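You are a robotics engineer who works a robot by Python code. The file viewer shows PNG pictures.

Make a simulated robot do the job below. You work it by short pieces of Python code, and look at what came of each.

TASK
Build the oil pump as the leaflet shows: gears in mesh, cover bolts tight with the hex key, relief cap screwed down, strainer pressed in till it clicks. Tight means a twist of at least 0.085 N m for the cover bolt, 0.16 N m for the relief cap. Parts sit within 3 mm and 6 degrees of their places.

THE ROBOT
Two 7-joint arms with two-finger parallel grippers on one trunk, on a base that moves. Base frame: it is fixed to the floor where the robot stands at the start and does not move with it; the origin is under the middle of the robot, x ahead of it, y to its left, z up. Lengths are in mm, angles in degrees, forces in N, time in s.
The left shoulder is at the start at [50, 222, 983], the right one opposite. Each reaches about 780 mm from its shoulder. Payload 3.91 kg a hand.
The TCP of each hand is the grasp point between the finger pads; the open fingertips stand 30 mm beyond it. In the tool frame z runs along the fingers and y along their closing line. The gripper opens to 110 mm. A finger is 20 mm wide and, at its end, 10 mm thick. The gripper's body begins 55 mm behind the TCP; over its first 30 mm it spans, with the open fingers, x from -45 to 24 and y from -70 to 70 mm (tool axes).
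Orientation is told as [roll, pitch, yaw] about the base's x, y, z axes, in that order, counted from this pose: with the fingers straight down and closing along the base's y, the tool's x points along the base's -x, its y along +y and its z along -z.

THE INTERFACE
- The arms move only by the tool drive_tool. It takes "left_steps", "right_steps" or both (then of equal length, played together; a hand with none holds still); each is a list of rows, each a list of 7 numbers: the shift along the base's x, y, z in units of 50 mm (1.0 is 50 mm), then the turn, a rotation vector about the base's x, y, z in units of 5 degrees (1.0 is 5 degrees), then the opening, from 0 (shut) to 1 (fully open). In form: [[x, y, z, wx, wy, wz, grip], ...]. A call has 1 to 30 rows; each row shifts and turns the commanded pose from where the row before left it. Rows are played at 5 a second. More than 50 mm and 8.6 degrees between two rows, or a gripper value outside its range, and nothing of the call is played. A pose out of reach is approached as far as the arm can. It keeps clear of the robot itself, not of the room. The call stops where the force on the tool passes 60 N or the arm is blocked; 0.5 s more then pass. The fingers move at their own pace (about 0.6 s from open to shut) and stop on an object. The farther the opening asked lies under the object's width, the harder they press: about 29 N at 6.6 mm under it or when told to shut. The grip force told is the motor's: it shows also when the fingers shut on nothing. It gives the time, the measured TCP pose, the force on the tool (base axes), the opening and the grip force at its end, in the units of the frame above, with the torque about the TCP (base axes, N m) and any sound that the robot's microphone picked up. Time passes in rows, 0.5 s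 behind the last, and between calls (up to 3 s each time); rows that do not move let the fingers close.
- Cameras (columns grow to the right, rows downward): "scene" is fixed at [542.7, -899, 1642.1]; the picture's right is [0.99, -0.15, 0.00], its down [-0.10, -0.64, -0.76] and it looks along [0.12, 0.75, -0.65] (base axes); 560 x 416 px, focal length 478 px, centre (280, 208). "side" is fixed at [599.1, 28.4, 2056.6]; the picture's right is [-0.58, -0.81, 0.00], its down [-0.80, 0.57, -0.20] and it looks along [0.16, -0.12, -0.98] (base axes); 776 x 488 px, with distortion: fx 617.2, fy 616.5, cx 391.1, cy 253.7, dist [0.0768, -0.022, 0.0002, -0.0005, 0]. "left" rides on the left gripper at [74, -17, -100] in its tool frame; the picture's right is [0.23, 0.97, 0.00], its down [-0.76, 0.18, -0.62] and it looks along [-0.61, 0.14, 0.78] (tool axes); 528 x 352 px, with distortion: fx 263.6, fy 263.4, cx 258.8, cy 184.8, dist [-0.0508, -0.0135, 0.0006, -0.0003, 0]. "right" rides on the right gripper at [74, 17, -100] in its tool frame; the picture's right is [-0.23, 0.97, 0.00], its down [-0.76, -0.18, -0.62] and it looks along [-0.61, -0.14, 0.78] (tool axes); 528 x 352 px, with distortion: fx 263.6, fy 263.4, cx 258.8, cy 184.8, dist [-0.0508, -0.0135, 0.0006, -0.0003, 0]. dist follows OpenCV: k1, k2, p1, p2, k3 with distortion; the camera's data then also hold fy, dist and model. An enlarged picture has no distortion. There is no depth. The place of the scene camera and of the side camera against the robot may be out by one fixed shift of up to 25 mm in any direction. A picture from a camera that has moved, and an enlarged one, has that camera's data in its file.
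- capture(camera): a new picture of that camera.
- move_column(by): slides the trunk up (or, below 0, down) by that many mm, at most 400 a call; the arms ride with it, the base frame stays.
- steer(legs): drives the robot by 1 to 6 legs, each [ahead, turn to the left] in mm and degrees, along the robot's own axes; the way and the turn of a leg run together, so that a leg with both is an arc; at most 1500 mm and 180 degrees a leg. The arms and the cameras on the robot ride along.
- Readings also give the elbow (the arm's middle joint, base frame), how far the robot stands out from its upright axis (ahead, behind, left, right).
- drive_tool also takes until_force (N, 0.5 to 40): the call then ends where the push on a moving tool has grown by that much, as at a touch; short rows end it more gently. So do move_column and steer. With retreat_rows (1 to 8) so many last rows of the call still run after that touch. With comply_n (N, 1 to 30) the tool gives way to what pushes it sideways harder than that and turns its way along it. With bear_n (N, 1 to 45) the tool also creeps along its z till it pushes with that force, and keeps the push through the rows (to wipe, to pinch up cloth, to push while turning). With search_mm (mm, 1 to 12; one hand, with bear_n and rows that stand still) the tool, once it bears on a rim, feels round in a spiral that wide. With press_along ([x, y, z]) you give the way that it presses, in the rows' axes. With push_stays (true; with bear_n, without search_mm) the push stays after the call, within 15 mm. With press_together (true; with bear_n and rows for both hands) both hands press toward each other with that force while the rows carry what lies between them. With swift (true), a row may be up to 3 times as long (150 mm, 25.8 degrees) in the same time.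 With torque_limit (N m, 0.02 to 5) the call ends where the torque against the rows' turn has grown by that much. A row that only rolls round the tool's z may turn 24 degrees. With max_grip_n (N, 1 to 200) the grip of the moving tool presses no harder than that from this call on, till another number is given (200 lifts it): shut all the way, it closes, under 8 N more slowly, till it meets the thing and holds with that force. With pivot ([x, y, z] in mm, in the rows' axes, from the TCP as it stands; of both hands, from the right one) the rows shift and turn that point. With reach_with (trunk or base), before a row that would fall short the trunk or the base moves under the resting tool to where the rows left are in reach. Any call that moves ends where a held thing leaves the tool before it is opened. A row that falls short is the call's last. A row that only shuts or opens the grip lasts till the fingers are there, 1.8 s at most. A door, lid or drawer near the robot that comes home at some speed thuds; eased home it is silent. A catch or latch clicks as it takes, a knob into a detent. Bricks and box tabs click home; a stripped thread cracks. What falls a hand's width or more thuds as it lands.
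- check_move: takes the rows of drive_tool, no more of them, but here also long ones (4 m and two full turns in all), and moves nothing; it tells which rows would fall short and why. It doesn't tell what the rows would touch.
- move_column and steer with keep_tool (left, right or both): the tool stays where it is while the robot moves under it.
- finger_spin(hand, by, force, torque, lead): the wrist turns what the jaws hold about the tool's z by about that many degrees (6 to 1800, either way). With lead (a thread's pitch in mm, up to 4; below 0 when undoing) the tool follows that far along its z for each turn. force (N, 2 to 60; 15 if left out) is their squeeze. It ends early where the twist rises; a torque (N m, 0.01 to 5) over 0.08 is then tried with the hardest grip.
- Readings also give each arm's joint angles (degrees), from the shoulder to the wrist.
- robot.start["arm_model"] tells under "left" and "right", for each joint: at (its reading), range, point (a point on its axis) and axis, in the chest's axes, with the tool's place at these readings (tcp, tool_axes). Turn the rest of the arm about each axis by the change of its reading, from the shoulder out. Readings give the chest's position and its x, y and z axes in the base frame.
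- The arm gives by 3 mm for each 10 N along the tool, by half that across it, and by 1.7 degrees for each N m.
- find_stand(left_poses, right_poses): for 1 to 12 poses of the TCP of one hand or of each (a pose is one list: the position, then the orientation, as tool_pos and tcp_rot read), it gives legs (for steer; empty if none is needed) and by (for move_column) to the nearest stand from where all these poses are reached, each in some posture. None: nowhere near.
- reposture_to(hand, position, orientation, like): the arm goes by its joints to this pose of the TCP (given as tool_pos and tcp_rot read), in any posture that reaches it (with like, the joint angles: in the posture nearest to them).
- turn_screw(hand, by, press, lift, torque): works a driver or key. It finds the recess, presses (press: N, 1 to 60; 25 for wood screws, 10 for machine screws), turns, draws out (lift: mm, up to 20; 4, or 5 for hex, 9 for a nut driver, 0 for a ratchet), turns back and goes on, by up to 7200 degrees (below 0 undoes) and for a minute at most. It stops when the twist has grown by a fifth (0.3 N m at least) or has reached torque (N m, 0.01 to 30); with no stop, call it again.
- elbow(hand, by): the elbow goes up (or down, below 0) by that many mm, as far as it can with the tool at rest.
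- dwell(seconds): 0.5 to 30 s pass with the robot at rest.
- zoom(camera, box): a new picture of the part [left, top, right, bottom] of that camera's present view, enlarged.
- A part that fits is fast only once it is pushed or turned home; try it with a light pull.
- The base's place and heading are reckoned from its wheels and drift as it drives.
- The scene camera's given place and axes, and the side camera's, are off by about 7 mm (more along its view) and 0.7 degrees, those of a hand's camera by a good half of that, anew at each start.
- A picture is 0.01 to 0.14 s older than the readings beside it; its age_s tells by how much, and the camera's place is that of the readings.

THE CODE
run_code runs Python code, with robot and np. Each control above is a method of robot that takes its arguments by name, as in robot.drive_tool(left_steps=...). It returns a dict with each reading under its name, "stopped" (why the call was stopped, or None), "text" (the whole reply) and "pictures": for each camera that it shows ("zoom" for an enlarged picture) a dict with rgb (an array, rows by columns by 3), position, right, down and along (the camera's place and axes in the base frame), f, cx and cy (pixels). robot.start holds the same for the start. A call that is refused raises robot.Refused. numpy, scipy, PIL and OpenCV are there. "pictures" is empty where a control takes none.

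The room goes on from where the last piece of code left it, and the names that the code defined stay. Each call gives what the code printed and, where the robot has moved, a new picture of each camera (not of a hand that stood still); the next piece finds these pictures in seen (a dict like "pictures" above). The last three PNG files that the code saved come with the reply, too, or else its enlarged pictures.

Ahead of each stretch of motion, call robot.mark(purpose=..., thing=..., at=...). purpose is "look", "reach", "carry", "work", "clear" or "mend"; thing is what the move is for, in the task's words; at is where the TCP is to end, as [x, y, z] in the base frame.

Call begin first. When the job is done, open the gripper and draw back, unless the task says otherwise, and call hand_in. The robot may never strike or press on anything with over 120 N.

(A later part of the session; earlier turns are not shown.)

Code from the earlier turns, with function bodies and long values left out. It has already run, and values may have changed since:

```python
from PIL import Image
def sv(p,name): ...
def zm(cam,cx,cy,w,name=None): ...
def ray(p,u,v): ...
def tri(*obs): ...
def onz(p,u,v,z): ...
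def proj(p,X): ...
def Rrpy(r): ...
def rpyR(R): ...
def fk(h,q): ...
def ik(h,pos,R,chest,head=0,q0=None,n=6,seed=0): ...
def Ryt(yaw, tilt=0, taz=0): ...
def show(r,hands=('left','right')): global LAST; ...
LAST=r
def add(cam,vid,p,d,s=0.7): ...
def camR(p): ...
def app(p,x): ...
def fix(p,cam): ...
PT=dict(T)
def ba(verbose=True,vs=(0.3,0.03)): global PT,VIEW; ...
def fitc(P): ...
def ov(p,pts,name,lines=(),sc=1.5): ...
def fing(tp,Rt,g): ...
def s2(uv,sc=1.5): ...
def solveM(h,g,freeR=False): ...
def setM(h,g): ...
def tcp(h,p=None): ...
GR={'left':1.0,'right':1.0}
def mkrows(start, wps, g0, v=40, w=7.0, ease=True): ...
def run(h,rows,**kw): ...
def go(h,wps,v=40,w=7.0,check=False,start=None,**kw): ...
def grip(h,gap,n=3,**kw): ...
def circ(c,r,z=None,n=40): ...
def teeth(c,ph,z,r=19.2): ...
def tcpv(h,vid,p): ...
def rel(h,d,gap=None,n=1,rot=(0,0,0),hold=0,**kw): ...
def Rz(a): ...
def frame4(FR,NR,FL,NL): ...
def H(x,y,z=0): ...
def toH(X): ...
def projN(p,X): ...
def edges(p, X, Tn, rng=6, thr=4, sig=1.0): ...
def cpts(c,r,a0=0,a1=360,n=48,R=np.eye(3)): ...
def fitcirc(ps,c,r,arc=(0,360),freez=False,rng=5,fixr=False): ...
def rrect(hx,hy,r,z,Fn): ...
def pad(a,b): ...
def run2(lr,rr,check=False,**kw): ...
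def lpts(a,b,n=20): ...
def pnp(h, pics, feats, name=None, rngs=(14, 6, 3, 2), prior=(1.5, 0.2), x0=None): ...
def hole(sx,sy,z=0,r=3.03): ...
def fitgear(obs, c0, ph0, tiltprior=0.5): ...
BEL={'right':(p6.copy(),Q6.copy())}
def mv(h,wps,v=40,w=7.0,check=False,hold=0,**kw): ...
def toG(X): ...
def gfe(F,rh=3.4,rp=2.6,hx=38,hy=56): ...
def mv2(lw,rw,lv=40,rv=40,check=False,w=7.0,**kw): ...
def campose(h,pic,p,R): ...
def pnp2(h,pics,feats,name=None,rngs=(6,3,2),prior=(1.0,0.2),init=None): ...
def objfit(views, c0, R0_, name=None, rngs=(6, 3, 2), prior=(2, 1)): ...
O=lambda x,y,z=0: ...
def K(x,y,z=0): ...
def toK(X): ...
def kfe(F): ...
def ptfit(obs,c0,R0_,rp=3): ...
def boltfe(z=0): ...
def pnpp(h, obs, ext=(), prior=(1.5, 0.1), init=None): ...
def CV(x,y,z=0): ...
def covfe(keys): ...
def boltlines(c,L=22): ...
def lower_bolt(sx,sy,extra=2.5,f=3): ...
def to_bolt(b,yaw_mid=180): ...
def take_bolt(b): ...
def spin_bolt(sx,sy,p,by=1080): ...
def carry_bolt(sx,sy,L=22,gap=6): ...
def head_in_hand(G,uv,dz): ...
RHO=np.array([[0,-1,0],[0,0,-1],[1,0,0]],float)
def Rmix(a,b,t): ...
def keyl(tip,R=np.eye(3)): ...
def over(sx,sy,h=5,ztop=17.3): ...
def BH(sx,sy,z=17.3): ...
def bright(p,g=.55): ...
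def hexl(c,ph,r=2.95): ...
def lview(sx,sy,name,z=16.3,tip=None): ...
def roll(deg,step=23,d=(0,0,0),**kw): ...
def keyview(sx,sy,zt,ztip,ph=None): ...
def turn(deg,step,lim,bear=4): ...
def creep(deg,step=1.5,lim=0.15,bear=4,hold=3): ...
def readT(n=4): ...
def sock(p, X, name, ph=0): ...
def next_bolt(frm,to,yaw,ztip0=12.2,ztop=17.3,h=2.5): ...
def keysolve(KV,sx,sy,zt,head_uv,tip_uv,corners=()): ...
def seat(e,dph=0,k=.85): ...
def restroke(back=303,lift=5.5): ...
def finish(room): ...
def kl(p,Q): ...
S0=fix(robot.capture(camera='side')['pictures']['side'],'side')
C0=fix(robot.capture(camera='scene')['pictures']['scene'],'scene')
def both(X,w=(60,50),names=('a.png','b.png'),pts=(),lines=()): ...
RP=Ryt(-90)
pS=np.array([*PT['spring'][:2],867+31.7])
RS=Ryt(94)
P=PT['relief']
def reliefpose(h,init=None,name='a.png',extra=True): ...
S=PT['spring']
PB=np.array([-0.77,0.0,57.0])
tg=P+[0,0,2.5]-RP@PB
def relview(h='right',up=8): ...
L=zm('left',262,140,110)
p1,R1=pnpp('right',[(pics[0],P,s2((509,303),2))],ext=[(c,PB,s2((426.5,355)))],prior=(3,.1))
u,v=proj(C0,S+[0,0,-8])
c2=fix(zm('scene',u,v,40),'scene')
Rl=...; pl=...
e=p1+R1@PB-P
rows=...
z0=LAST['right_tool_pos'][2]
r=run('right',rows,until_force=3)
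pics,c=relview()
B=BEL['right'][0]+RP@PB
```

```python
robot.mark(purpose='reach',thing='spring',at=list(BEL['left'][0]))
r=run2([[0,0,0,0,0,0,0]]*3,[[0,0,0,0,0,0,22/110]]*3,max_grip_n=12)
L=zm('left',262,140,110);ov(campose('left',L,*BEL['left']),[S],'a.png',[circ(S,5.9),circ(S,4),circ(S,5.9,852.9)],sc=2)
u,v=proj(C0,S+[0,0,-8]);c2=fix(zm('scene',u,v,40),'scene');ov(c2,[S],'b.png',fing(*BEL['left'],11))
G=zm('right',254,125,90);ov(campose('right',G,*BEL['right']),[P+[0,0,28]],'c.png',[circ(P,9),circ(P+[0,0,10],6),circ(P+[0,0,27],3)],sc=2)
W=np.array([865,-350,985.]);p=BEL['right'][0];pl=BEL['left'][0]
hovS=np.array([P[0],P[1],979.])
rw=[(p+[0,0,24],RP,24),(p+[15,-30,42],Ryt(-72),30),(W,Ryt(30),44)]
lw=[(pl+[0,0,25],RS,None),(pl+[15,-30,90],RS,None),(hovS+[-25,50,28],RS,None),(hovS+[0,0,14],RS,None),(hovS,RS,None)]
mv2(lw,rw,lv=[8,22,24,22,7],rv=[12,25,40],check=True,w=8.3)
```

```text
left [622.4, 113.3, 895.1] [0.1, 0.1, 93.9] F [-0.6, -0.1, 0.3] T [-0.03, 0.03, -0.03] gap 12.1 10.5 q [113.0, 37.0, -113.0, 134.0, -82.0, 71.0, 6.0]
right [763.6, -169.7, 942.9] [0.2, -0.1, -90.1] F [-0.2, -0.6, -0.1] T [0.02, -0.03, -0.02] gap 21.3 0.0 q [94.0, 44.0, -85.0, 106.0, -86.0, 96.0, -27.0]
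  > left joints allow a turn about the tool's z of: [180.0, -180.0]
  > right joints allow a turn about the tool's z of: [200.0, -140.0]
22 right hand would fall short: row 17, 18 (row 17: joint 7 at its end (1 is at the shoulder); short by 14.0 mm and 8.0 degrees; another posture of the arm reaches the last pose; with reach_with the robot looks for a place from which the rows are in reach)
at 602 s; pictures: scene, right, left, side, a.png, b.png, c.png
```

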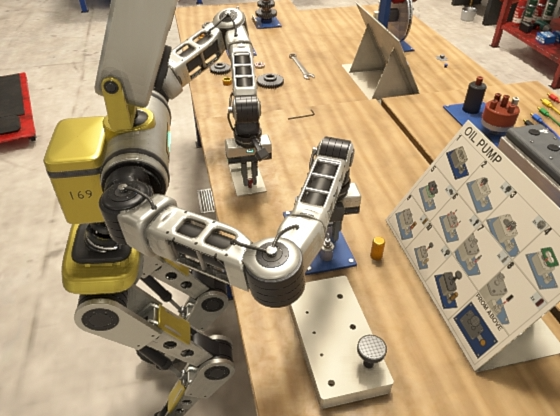

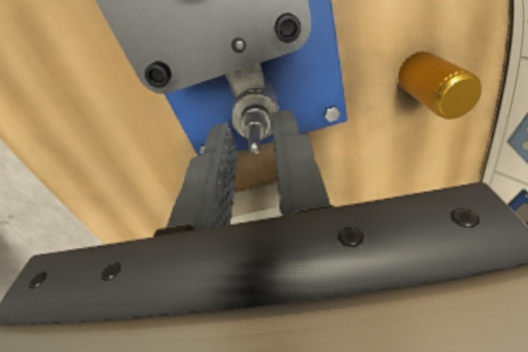

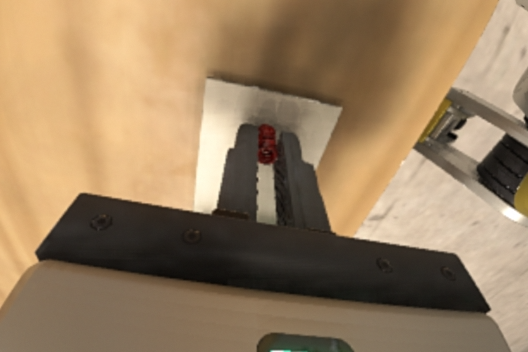

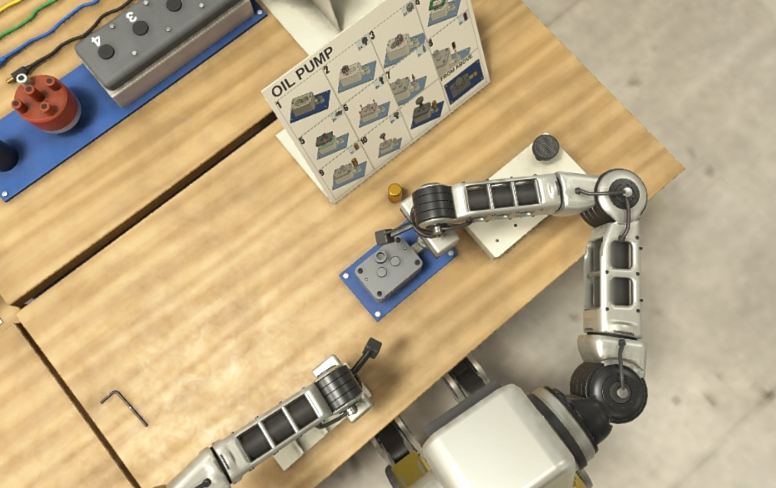

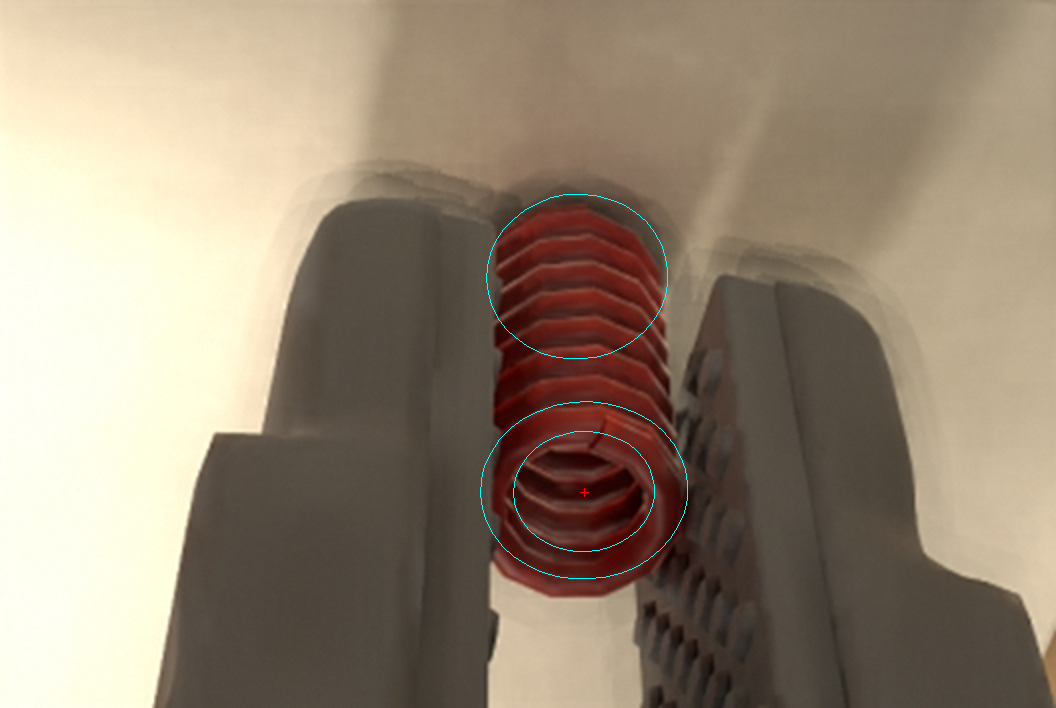

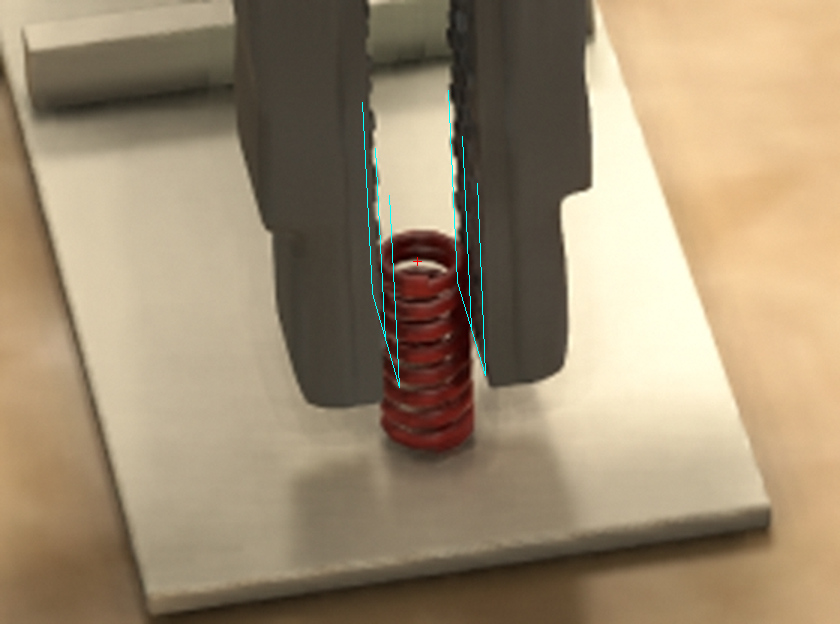

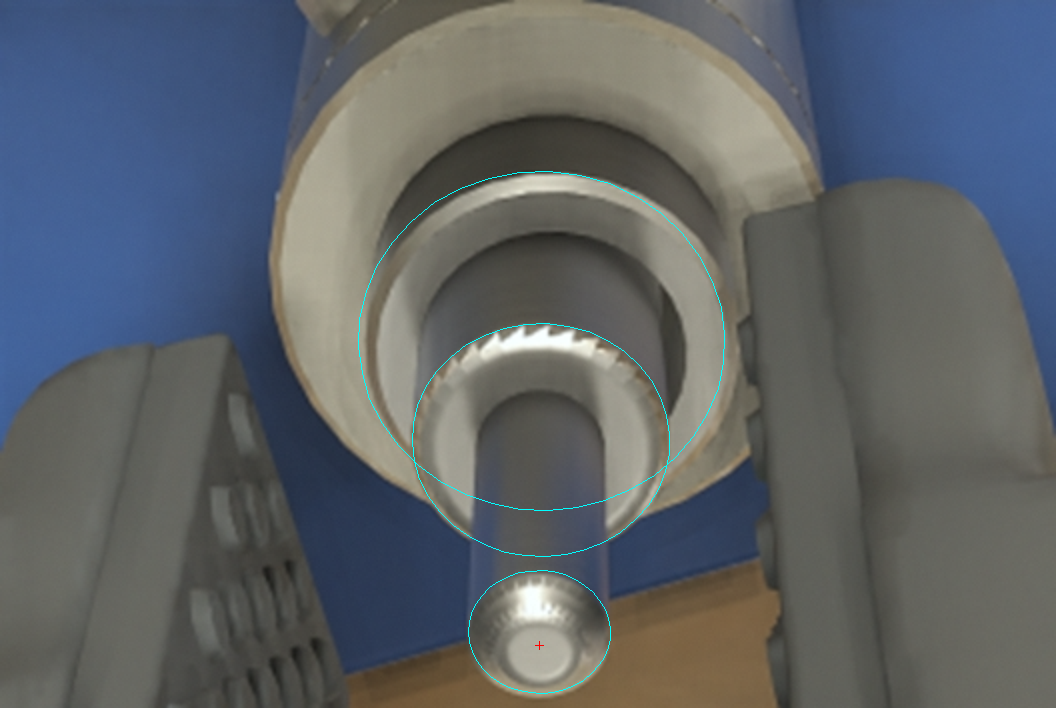

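```python
rw=[(p+[0,0,24],RP,24),(p+[15,-30,42],Ryt(-75),30),(W,Ryt(0),44)]
rr=mkrows(BEL['right'],rw,GR['right'],[12,25,40],8.3);lr=mkrows(BEL['left'],lw,0,[8,22,24,22,7],8.3)
t=robot.check_move(left_steps=pad(lr,rr)[0],right_steps=pad(lr,rr)[1])['text'];print(len(lr),len(rr),t)
if t.startswith('every row'):
    robot.mark(purpose='carry',thing='spring',at=list(hovS))
    r=mv2(lw,rw,lv=[8,22,24,22,7],rv=[12,25,40],w=8.3)
    PTOP=P+[0,0,28]
    F0=campose('left',robot.capture(camera='left')['pictures']['left'],*BEL['left']);pics=[]
    for X,nm in zip((P+[0,0,24],BH(-1,-1,15.25),BH(1,-1,15.25)),'abc'):
        u,v=proj(F0,X);pics.append(zm('left',u,v,80))
        SB=BEL['left'][0]-[0,0,44.5]
        ov(campose('left',pics[-1],*BEL['left']),[PTOP,BH(-1,-1,15.25),BH(1,-1,15.25)],nm+'.png',[circ(P,9),circ(P+[0,0,10],6),circ(SB,5.9),circ(BH(-1,-1,15.2),3.25),circ(BH(1,-1,15.2),3.25)],sc=2)
```

```text
22 15 every row is in reach
left [764.6, -167.9, 974.9] [0.1, 0.1, 93.9] F [-0.3, -0.4, -0.4] T [0.01, -0.01, 0.01] gap 12.1 11.4 q [109.0, -22.0, -102.0, 48.0, -65.0, 88.0, -18.0]
right [865.8, -350.8, 985.0] [0.3, -0.1, -0.4] F [0.0, 0.6, -0.1] T [-0.01, 0.0, 0.0] gap 43.2 0.1 q [96.0, 48.0, -81.0, 69.0, -91.0, 103.0, -159.0]
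  > left joints allow a turn about the tool's z of: [150.0, -190.0]
  > right joints allow a turn about the tool's z of: [330.0, -10.0]
   aim [ 764.2 -167.3  979. ] cam [ 763.1  -167.13  976.89]
   aim [ 865. -350.  985.] cam [ 862.28 -348.36  984.52]
at 607 s; pictures: scene, right, left, side, a.png, b.png, c.png
```

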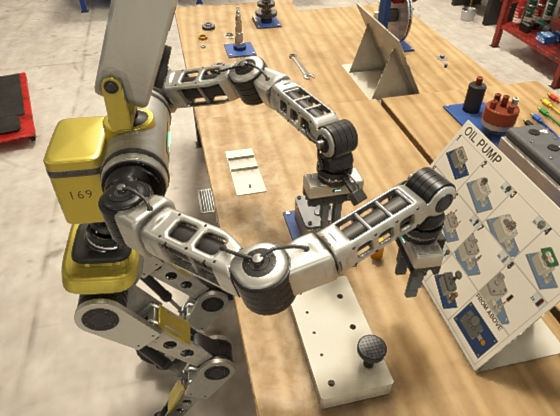

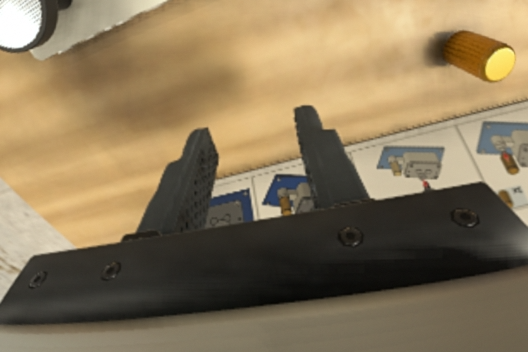

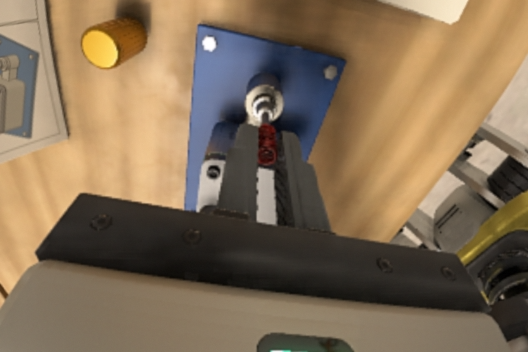

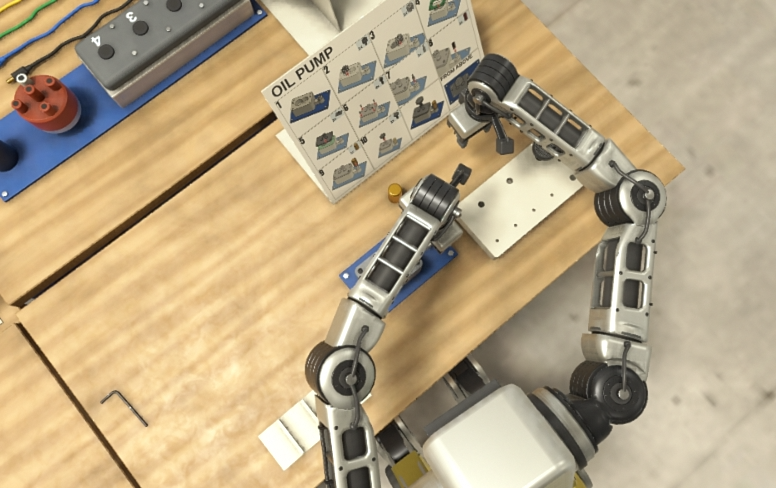

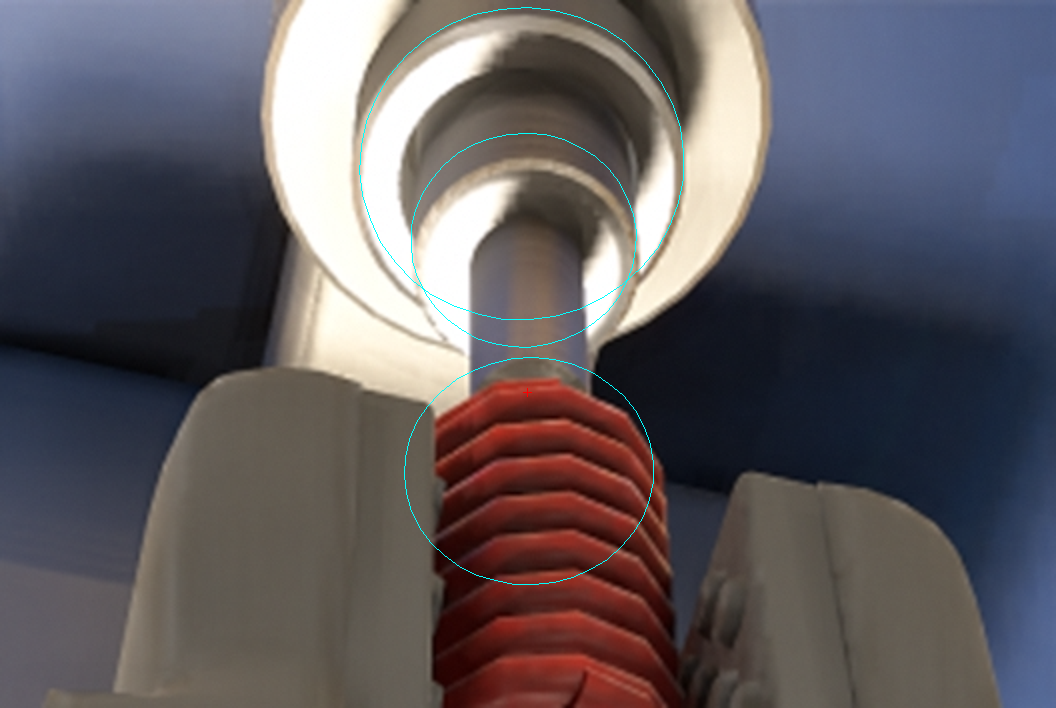

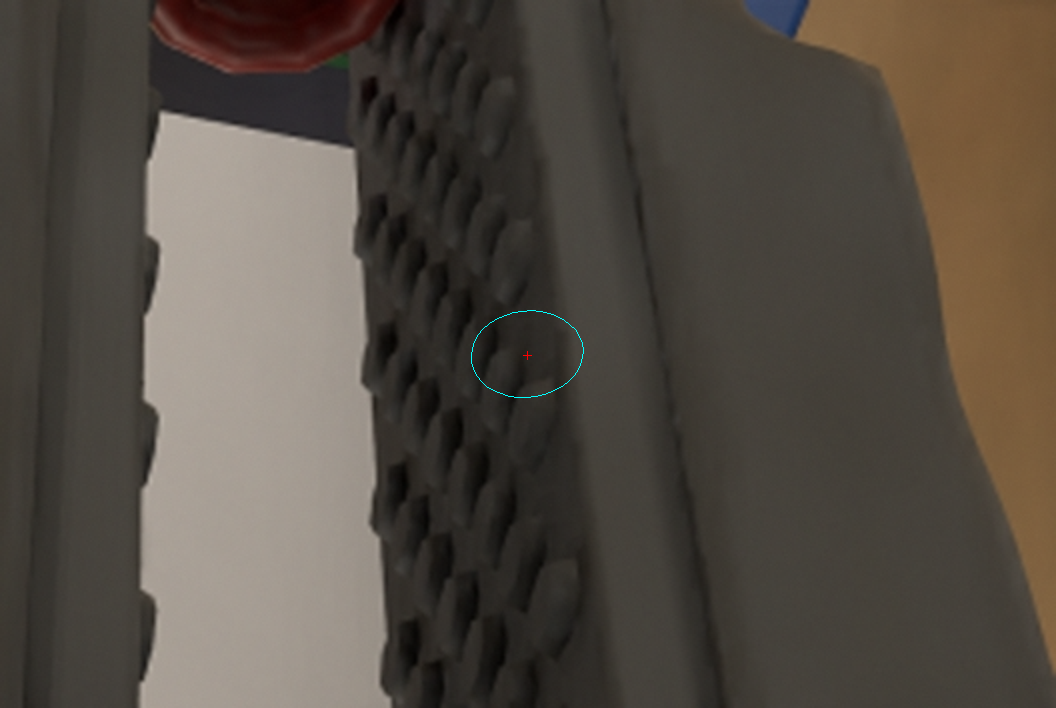

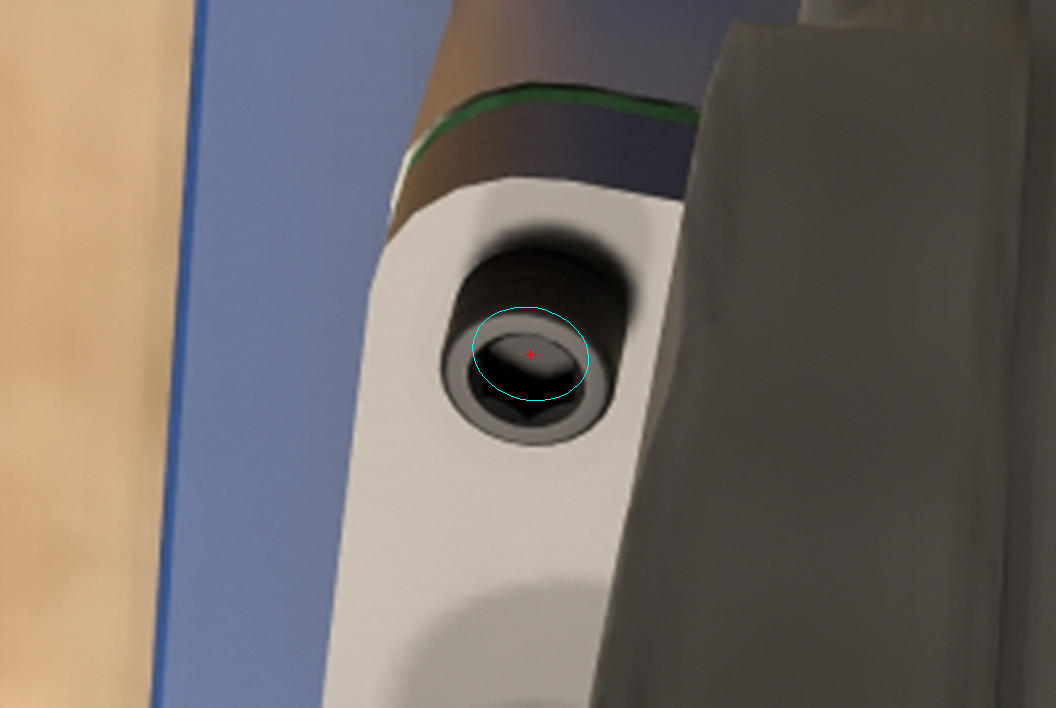

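```python
L2=zm('left',262,140,110)
A=np.asarray(L['rgb']);B_=np.asarray(L2['rgb']);Image.fromarray(np.hstack([A[:,150:400],B_[:,150:400]]).astype(np.uint8)).resize((1000,704),Image.BICUBIC).save('a.png')
pp=[]
for X in (PT['plate_FR'],PT['plate_NR'],PT['cap'],P+[0,0,4]):
    u,v=proj(F0,X);pp.append(zm('left',u,v,80))
ims=[]
for k,X,rr_ in zip(pp,(PT['plate_FR'],PT['plate_NR'],PT['cap'],P),(4,4,11.4,9)):
    ov(campose('left',k,*BEL['left']),[X],'t.png',[circ(X,rr_)],sc=1.5);ims.append(np.asarray(Image.open('t.png')))
import os;os.remove('t.png')
Image.fromarray(np.hstack(ims[:2])).save('b.png');Image.fromarray(np.hstack(ims[2:])).save('c.png')
```

```text
at 607 s; pictures: a.png, b.png, c.png
```

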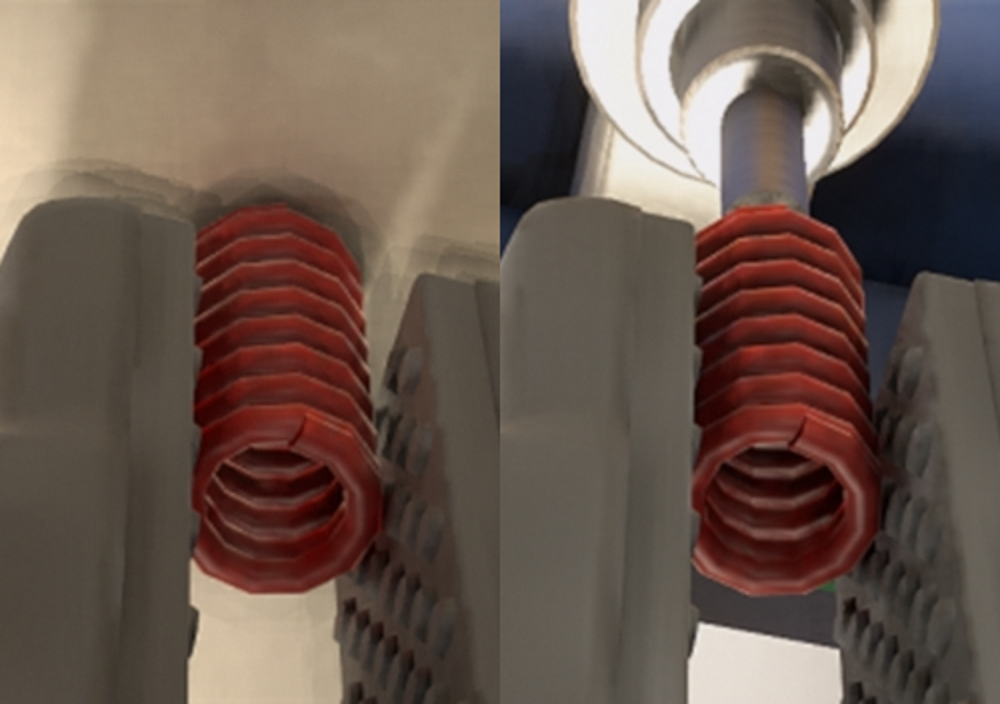

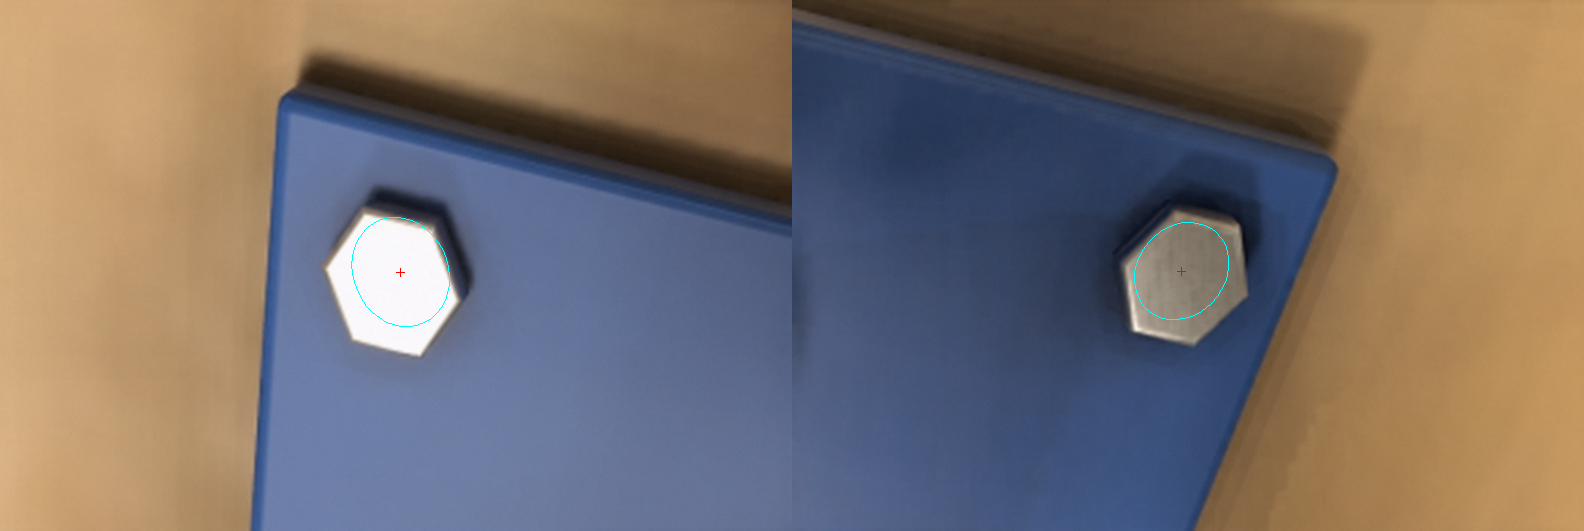

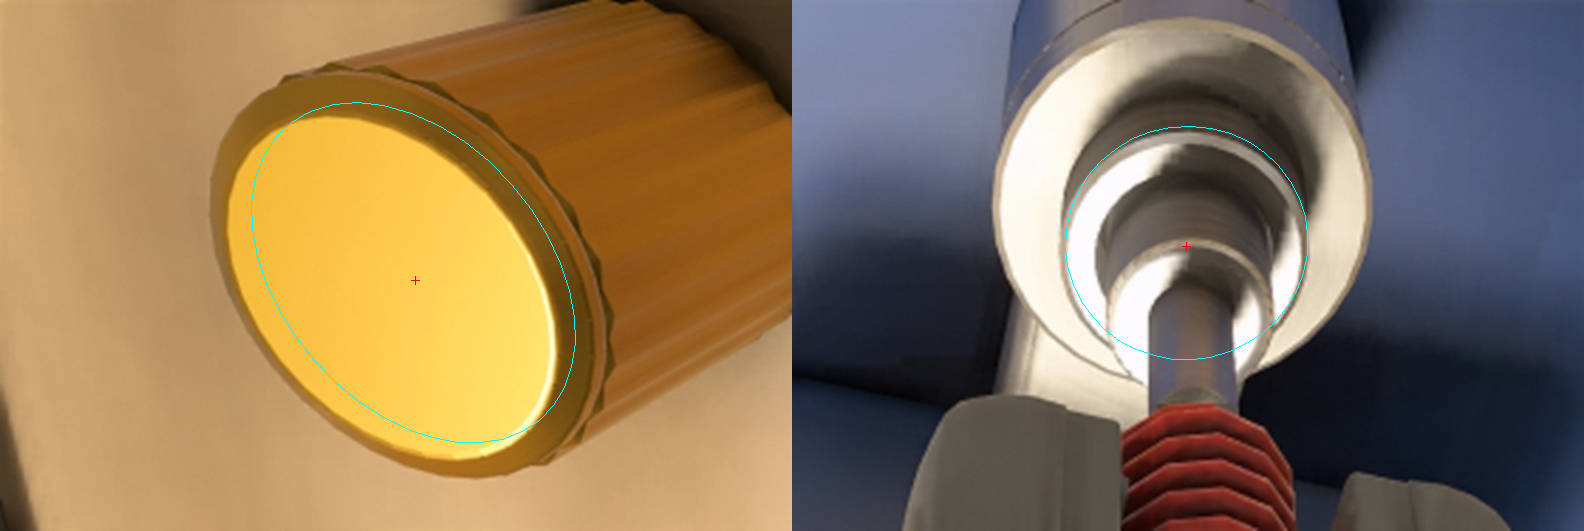

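```python
pl,Rl=pnpp('left',[(pp[0],PT['plate_FR'],s2((393,283))),(pp[1],PT['plate_NR'],s2((393,277))),(pp[2],PT['cap'],s2((392,289))),(pp[3],P,s2((392,256))),(pics[2],BH(1,-1,15.2),s2((527,380),2))],prior=(4,.3))
print(pl,rpyR(Rl))
q=campose('left',L2,pl,Rl)
for dz in (-1,0,1):
    T_=onz(q,*s2((578,503),2),pl[2]-17.6-dz);Bo=onz(q,*s2((577,288),2),pl[2]-43.6-dz)
    print(dz,'top',Rl.T@(T_-pl),'bot',Rl.T@(Bo-pl),'bot-stem',Bo-PTOP)
q0=campose('left',pics[0],pl,Rl)
ov(q0,[PTOP],'a.png',[circ(P,9),circ(P,6.56),circ(P+[0,0,9.4],6),circ(P+[0,0,10],3),circ(P+[0,0,26.3],3)],sc=2)
```

```text
pnpp [-0.07  0.87 -2.69 -0.44  0.09 -0.22] res [-1.1 -1.6 -0.5 -0.3  1.5  0.2  1.1  0.5 -1.1  1. ]
[ 764.13 -166.43  976.31] [ 0.12  0.44 93.78]
-1 top [ 0.27  0.47 16.6 ] bot [ 0.27  0.81 42.61] bot-stem [-0.93  0.22  7.81]
0 top [-0.33  0.64 17.6 ] bot [-0.23  0.96 43.6 ] bot-stem [-1.1   0.69  6.81]
1 top [-0.93  0.81 18.6 ] bot [-0.72  1.1  44.6 ] bot-stem [-1.28  1.17  5.81]
at 607 s; pictures: a.png
```

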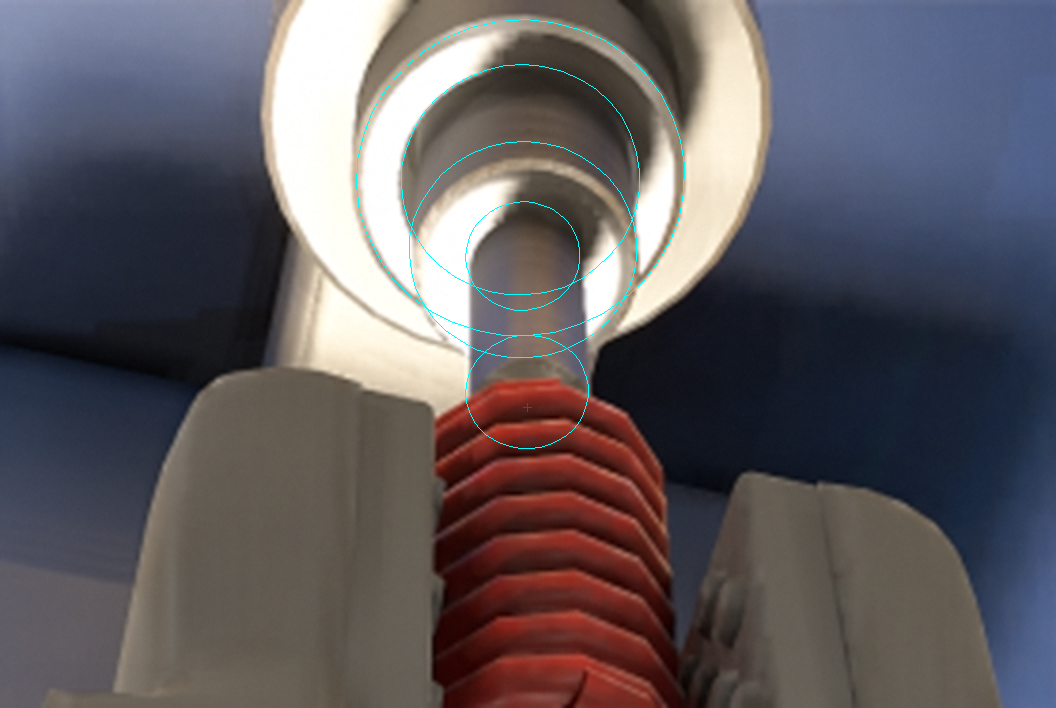

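```python
Bo=onz(q0,*s2((542,493),2),pl[2]-43.6);stem=P+[-0.25,0.45,28.8];e=Bo-stem;print(e)
BEL['left']=(pl,Rl)
robot.mark(purpose='carry',thing='spring',at=list(pl-e-[0,0,17]))
rows=[[-e[0]*.85/50,-e[1]*.85/50,-1.5/50,0,0,0,0]]+[[0,0,-d/50,0,0,0,0] for d in (2,1.5,1.5,2,3,3,3,2,1.5,1.2,1.2,1.2,1.2)]
z0=LAST['left_tool_pos'][2];r=run('left',rows,until_force=2.5);dz=z0-r['left_tool_pos'][2];print('went',dz)
BEL['left']=(pl-e*[1,1,0]-[0,0,dz],Rl)
L3=zm('left',262,132,110);ov(campose('left',L3,*BEL['left']),[stem],'a.png',[circ(P,9),circ(P+[0,0,10.2],6)],sc=2)
```

```text
[-0.63  0.41  6.01]
STOPPED stopped in row 14 (left hand): the force on the tool changed by as much as was asked; the commanded pose now lies on the row's line, as far along as the tool got
left [765.1, -167.9, 952.1] [0.1, 0.1, 93.9] F [0.7, 0.1, 0.6] T [0.01, -0.01, 0.02] gap 12.1 11.2 q [106.0, -22.0, -103.0, 49.0, -66.0, 86.0, -18.0]
  > left joints allow a turn about the tool's z of: [150.0, -190.0]
  > stopped in row 14 (left hand): the force on the tool changed by as much as was asked; the commanded pose now lies on the row's line, as far along as the tool got
went 22.799999999999955
at 611 s; pictures: scene, left, side, a.png
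```

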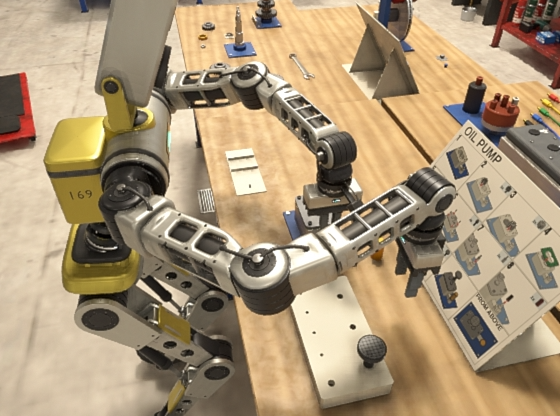

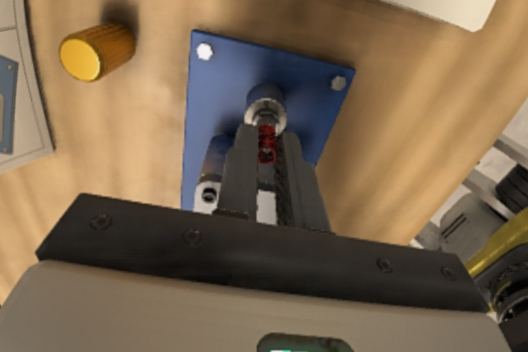

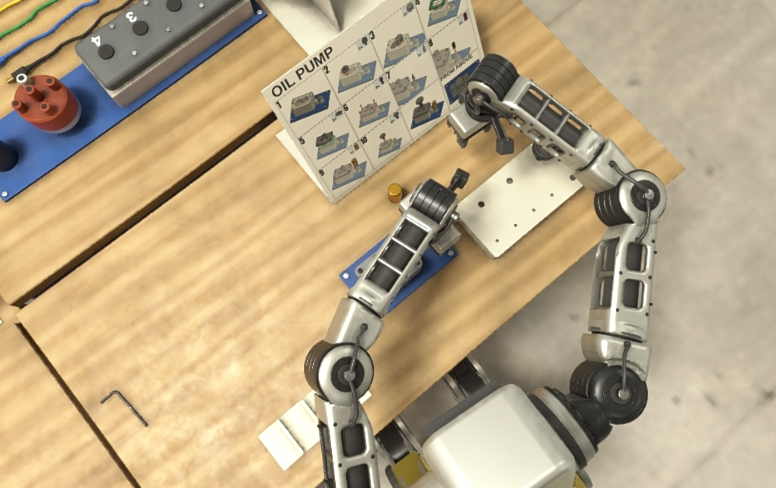

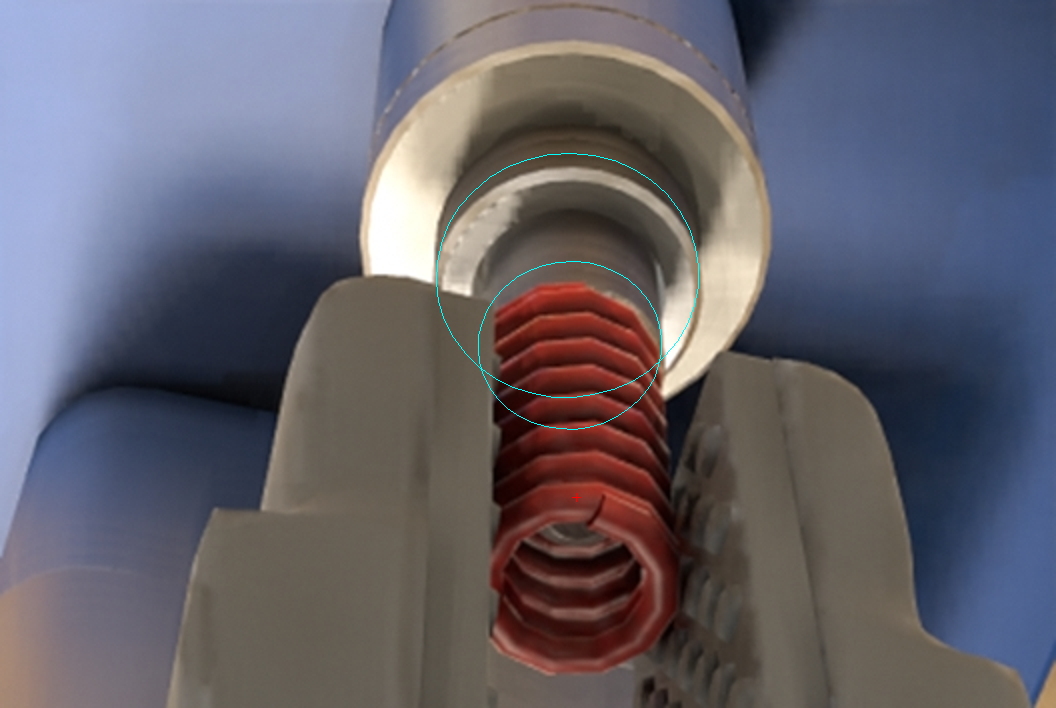

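```python
pl=BEL['left'][0];K=PT['cap'];pK=np.array([K[0],K[1],911.4]);RK=Ryt(20)
PARK=np.array([820.5,130.5,965.])
lw=[(pl+[0,0,26],RS,None),(pl+[6,45,58],Rmix(RS,RHO,.12),None),(PARK+[-12,-70,25],Rmix(RS,RHO,.75),None),(PARK,RHO,None)]
lr=[[0,0,0,0,0,0,24/110]]*2+mkrows(BEL['left'],lw,24/110,[12,30,40,30],8.3)
rw=[(pK+[-2,-30,55],Ryt(16),44),(pK+[0,0,38],RK,44),(pK+[0,0,27],RK,44)]
rr=[[0,0,0,0,0,0,GR['right']]]*8+mkrows(BEL['right'],rw,GR['right'],[35,22,10],8)
a_,b_=pad(lr,rr);t=robot.check_move(left_steps=a_,right_steps=b_)['text'];print(len(lr),len(rr),t)
if t.startswith('every row'):
    robot.mark(purpose='reach',thing='relief cap',at=list(pK+[0,0,27]))
    r=run2(lr,rr,max_grip_n=200)
    BEL['left']=(PARK,RHO);BEL['right']=(pK+[0,0,27],RK)
    G=zm('right',254,120,130);ov(campose('right',G,*BEL['right']),[K],'a.png',[circ(K,11.4),circ(K,14,849)],sc=2)
    u,v=proj(C0,K+[0,0,5]);c2=fix(zm('scene',u,v,60),'scene');ov(c2,[K],'b.png',fing(*BEL['right'],44))
    u,v=proj(C0,P+[0,0,15]);c=fix(zm('scene',u,v,50),'scene');ov(c,[P+[0,0,38]],'c.png',[circ(P,9),circ(P+[0,0,10.4],6),circ(P+[0,0,37.5],5.9)])
```

```text
17 17 every row is in reach
left [821.6, 130.5, 963.3] [15.2, 89.5, 105.7] F [-0.4, -0.3, 0.3] T [-0.03, -0.03, -0.03] gap 23.8 0.0 q [54.0, 50.0, -59.0, 84.0, -23.0, 62.0, -90.0]
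right [879.0, -177.2, 939.7] [0.1, -0.1, 19.5] F [-0.9, 0.7, 0.8] T [0.0, 0.0, -0.01] gap 43.2 0.0 q [91.0, 30.0, -82.0, 72.0, -92.0, 98.0, -158.0]
  > left joints allow a turn about the tool's z of: [100.0, -300.0]
  > right joints allow a turn about the tool's z of: [330.0, -10.0]
at 615 s; pictures: scene, right, left, side, a.png, b.png, c.png
```

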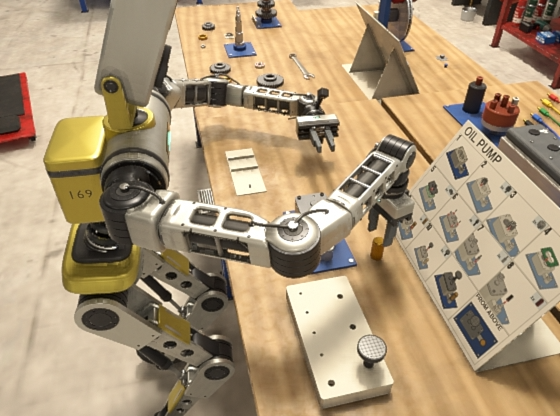

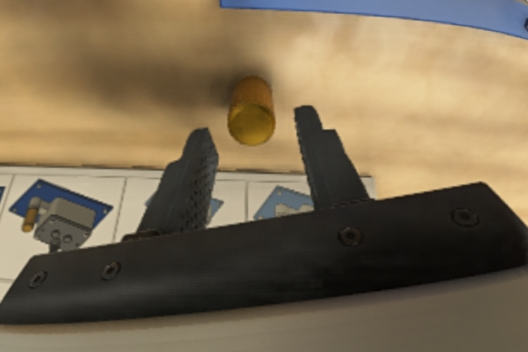

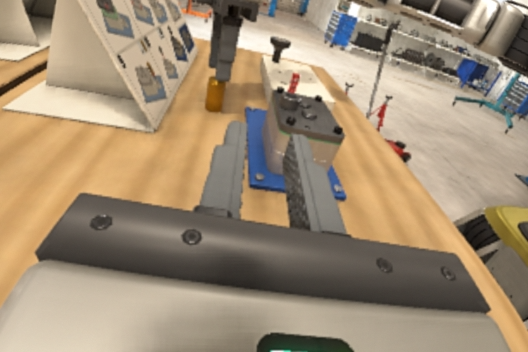

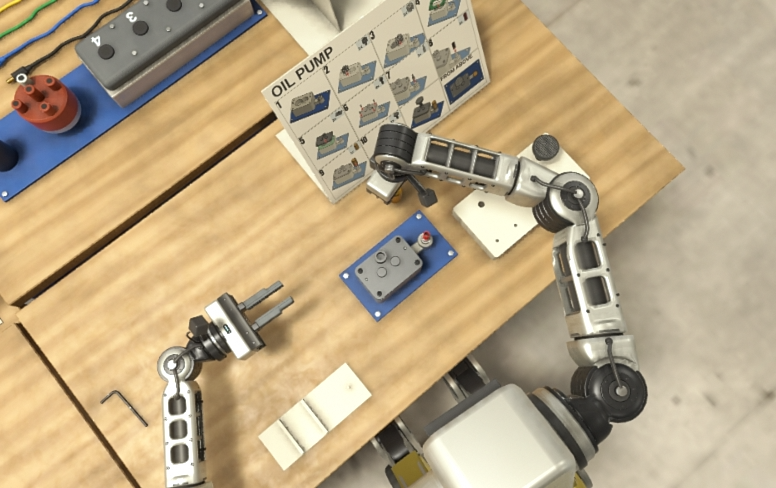

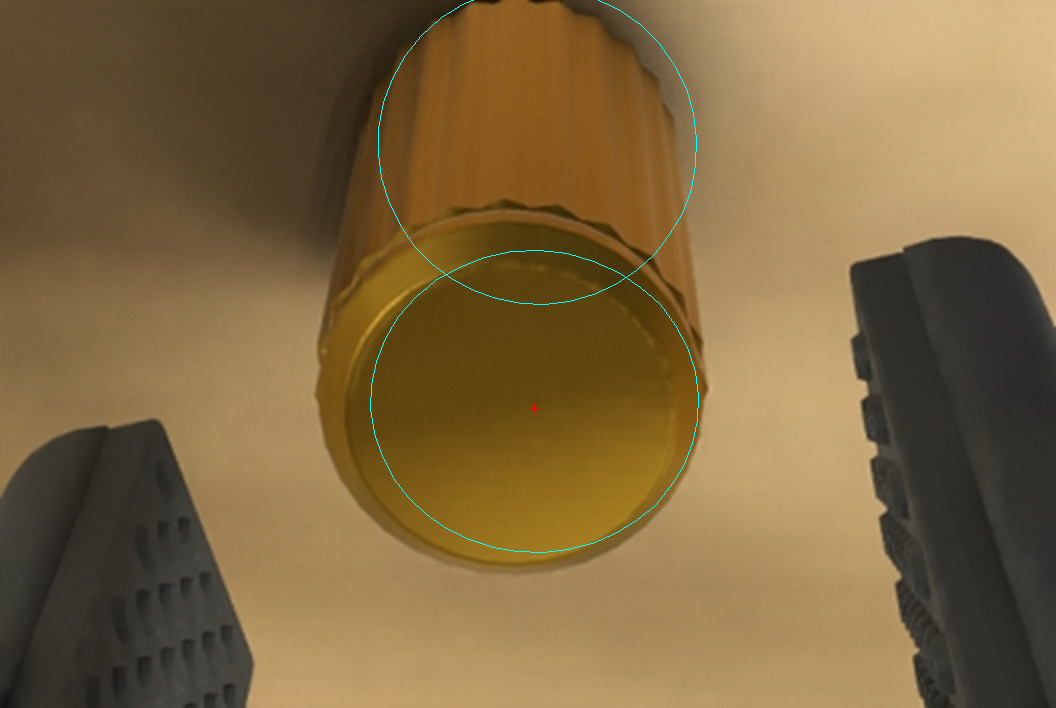

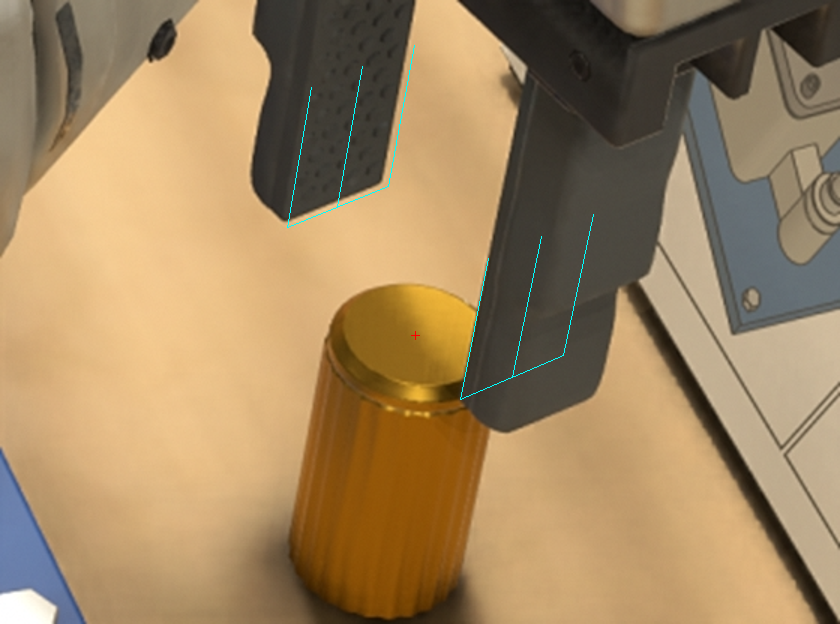

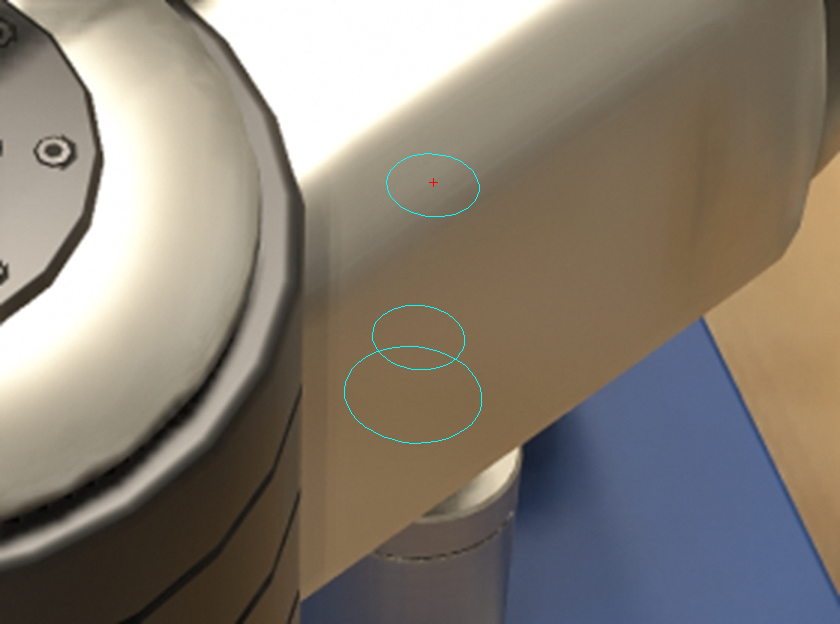

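```python
pr,Rr=pnpp('right',[(G,K,s2((510,420),2))],ext=[(c2,[9.7,22.2,31.0],s2((286,221))),(c2,[-9.7,22.2,31.0],s2((383,183)))],prior=(3,.1))
print(pr)
ov(campose('right',G,pr,Rr),[K],'a.png',[circ(K,11.4),circ(K,14,849),circ(K,13.6,896)],sc=2)
Fl=robot.capture(camera='left')['pictures']['left'];F0=campose('left',Fl,*BEL['left'])
u,v=proj(F0,P+[0,4,28]);Ls=zm('left',u,v,60)
ov(campose('left',Ls,*BEL['left']),[BH(1,-1,15.2),BH(-1,-1,15.2),H(23.5,0.3,23.3)],'b.png',[circ(P+[0,0,10.4],6),circ(P+[0,0,37.5],5.9)],sc=2)
u,v=proj(S0,P+[0,0,20]);c=fix(zm('side',u,v,44),'side');ov(c,[P+[0,0,38]],'c.png',[circ(P,9),circ(P+[0,0,10.4],6),circ(P+[0,0,37.5],5.9)])
```

```text
pnpp [-0.41  1.63 -0.1   0.04  0.06 -0.09] res [ 0.2 -3.4 -3.   2.  -2.3  0.8]
[ 878.49 -174.85  938.3 ]
at 615 s; pictures: a.png, b.png, c.png
```

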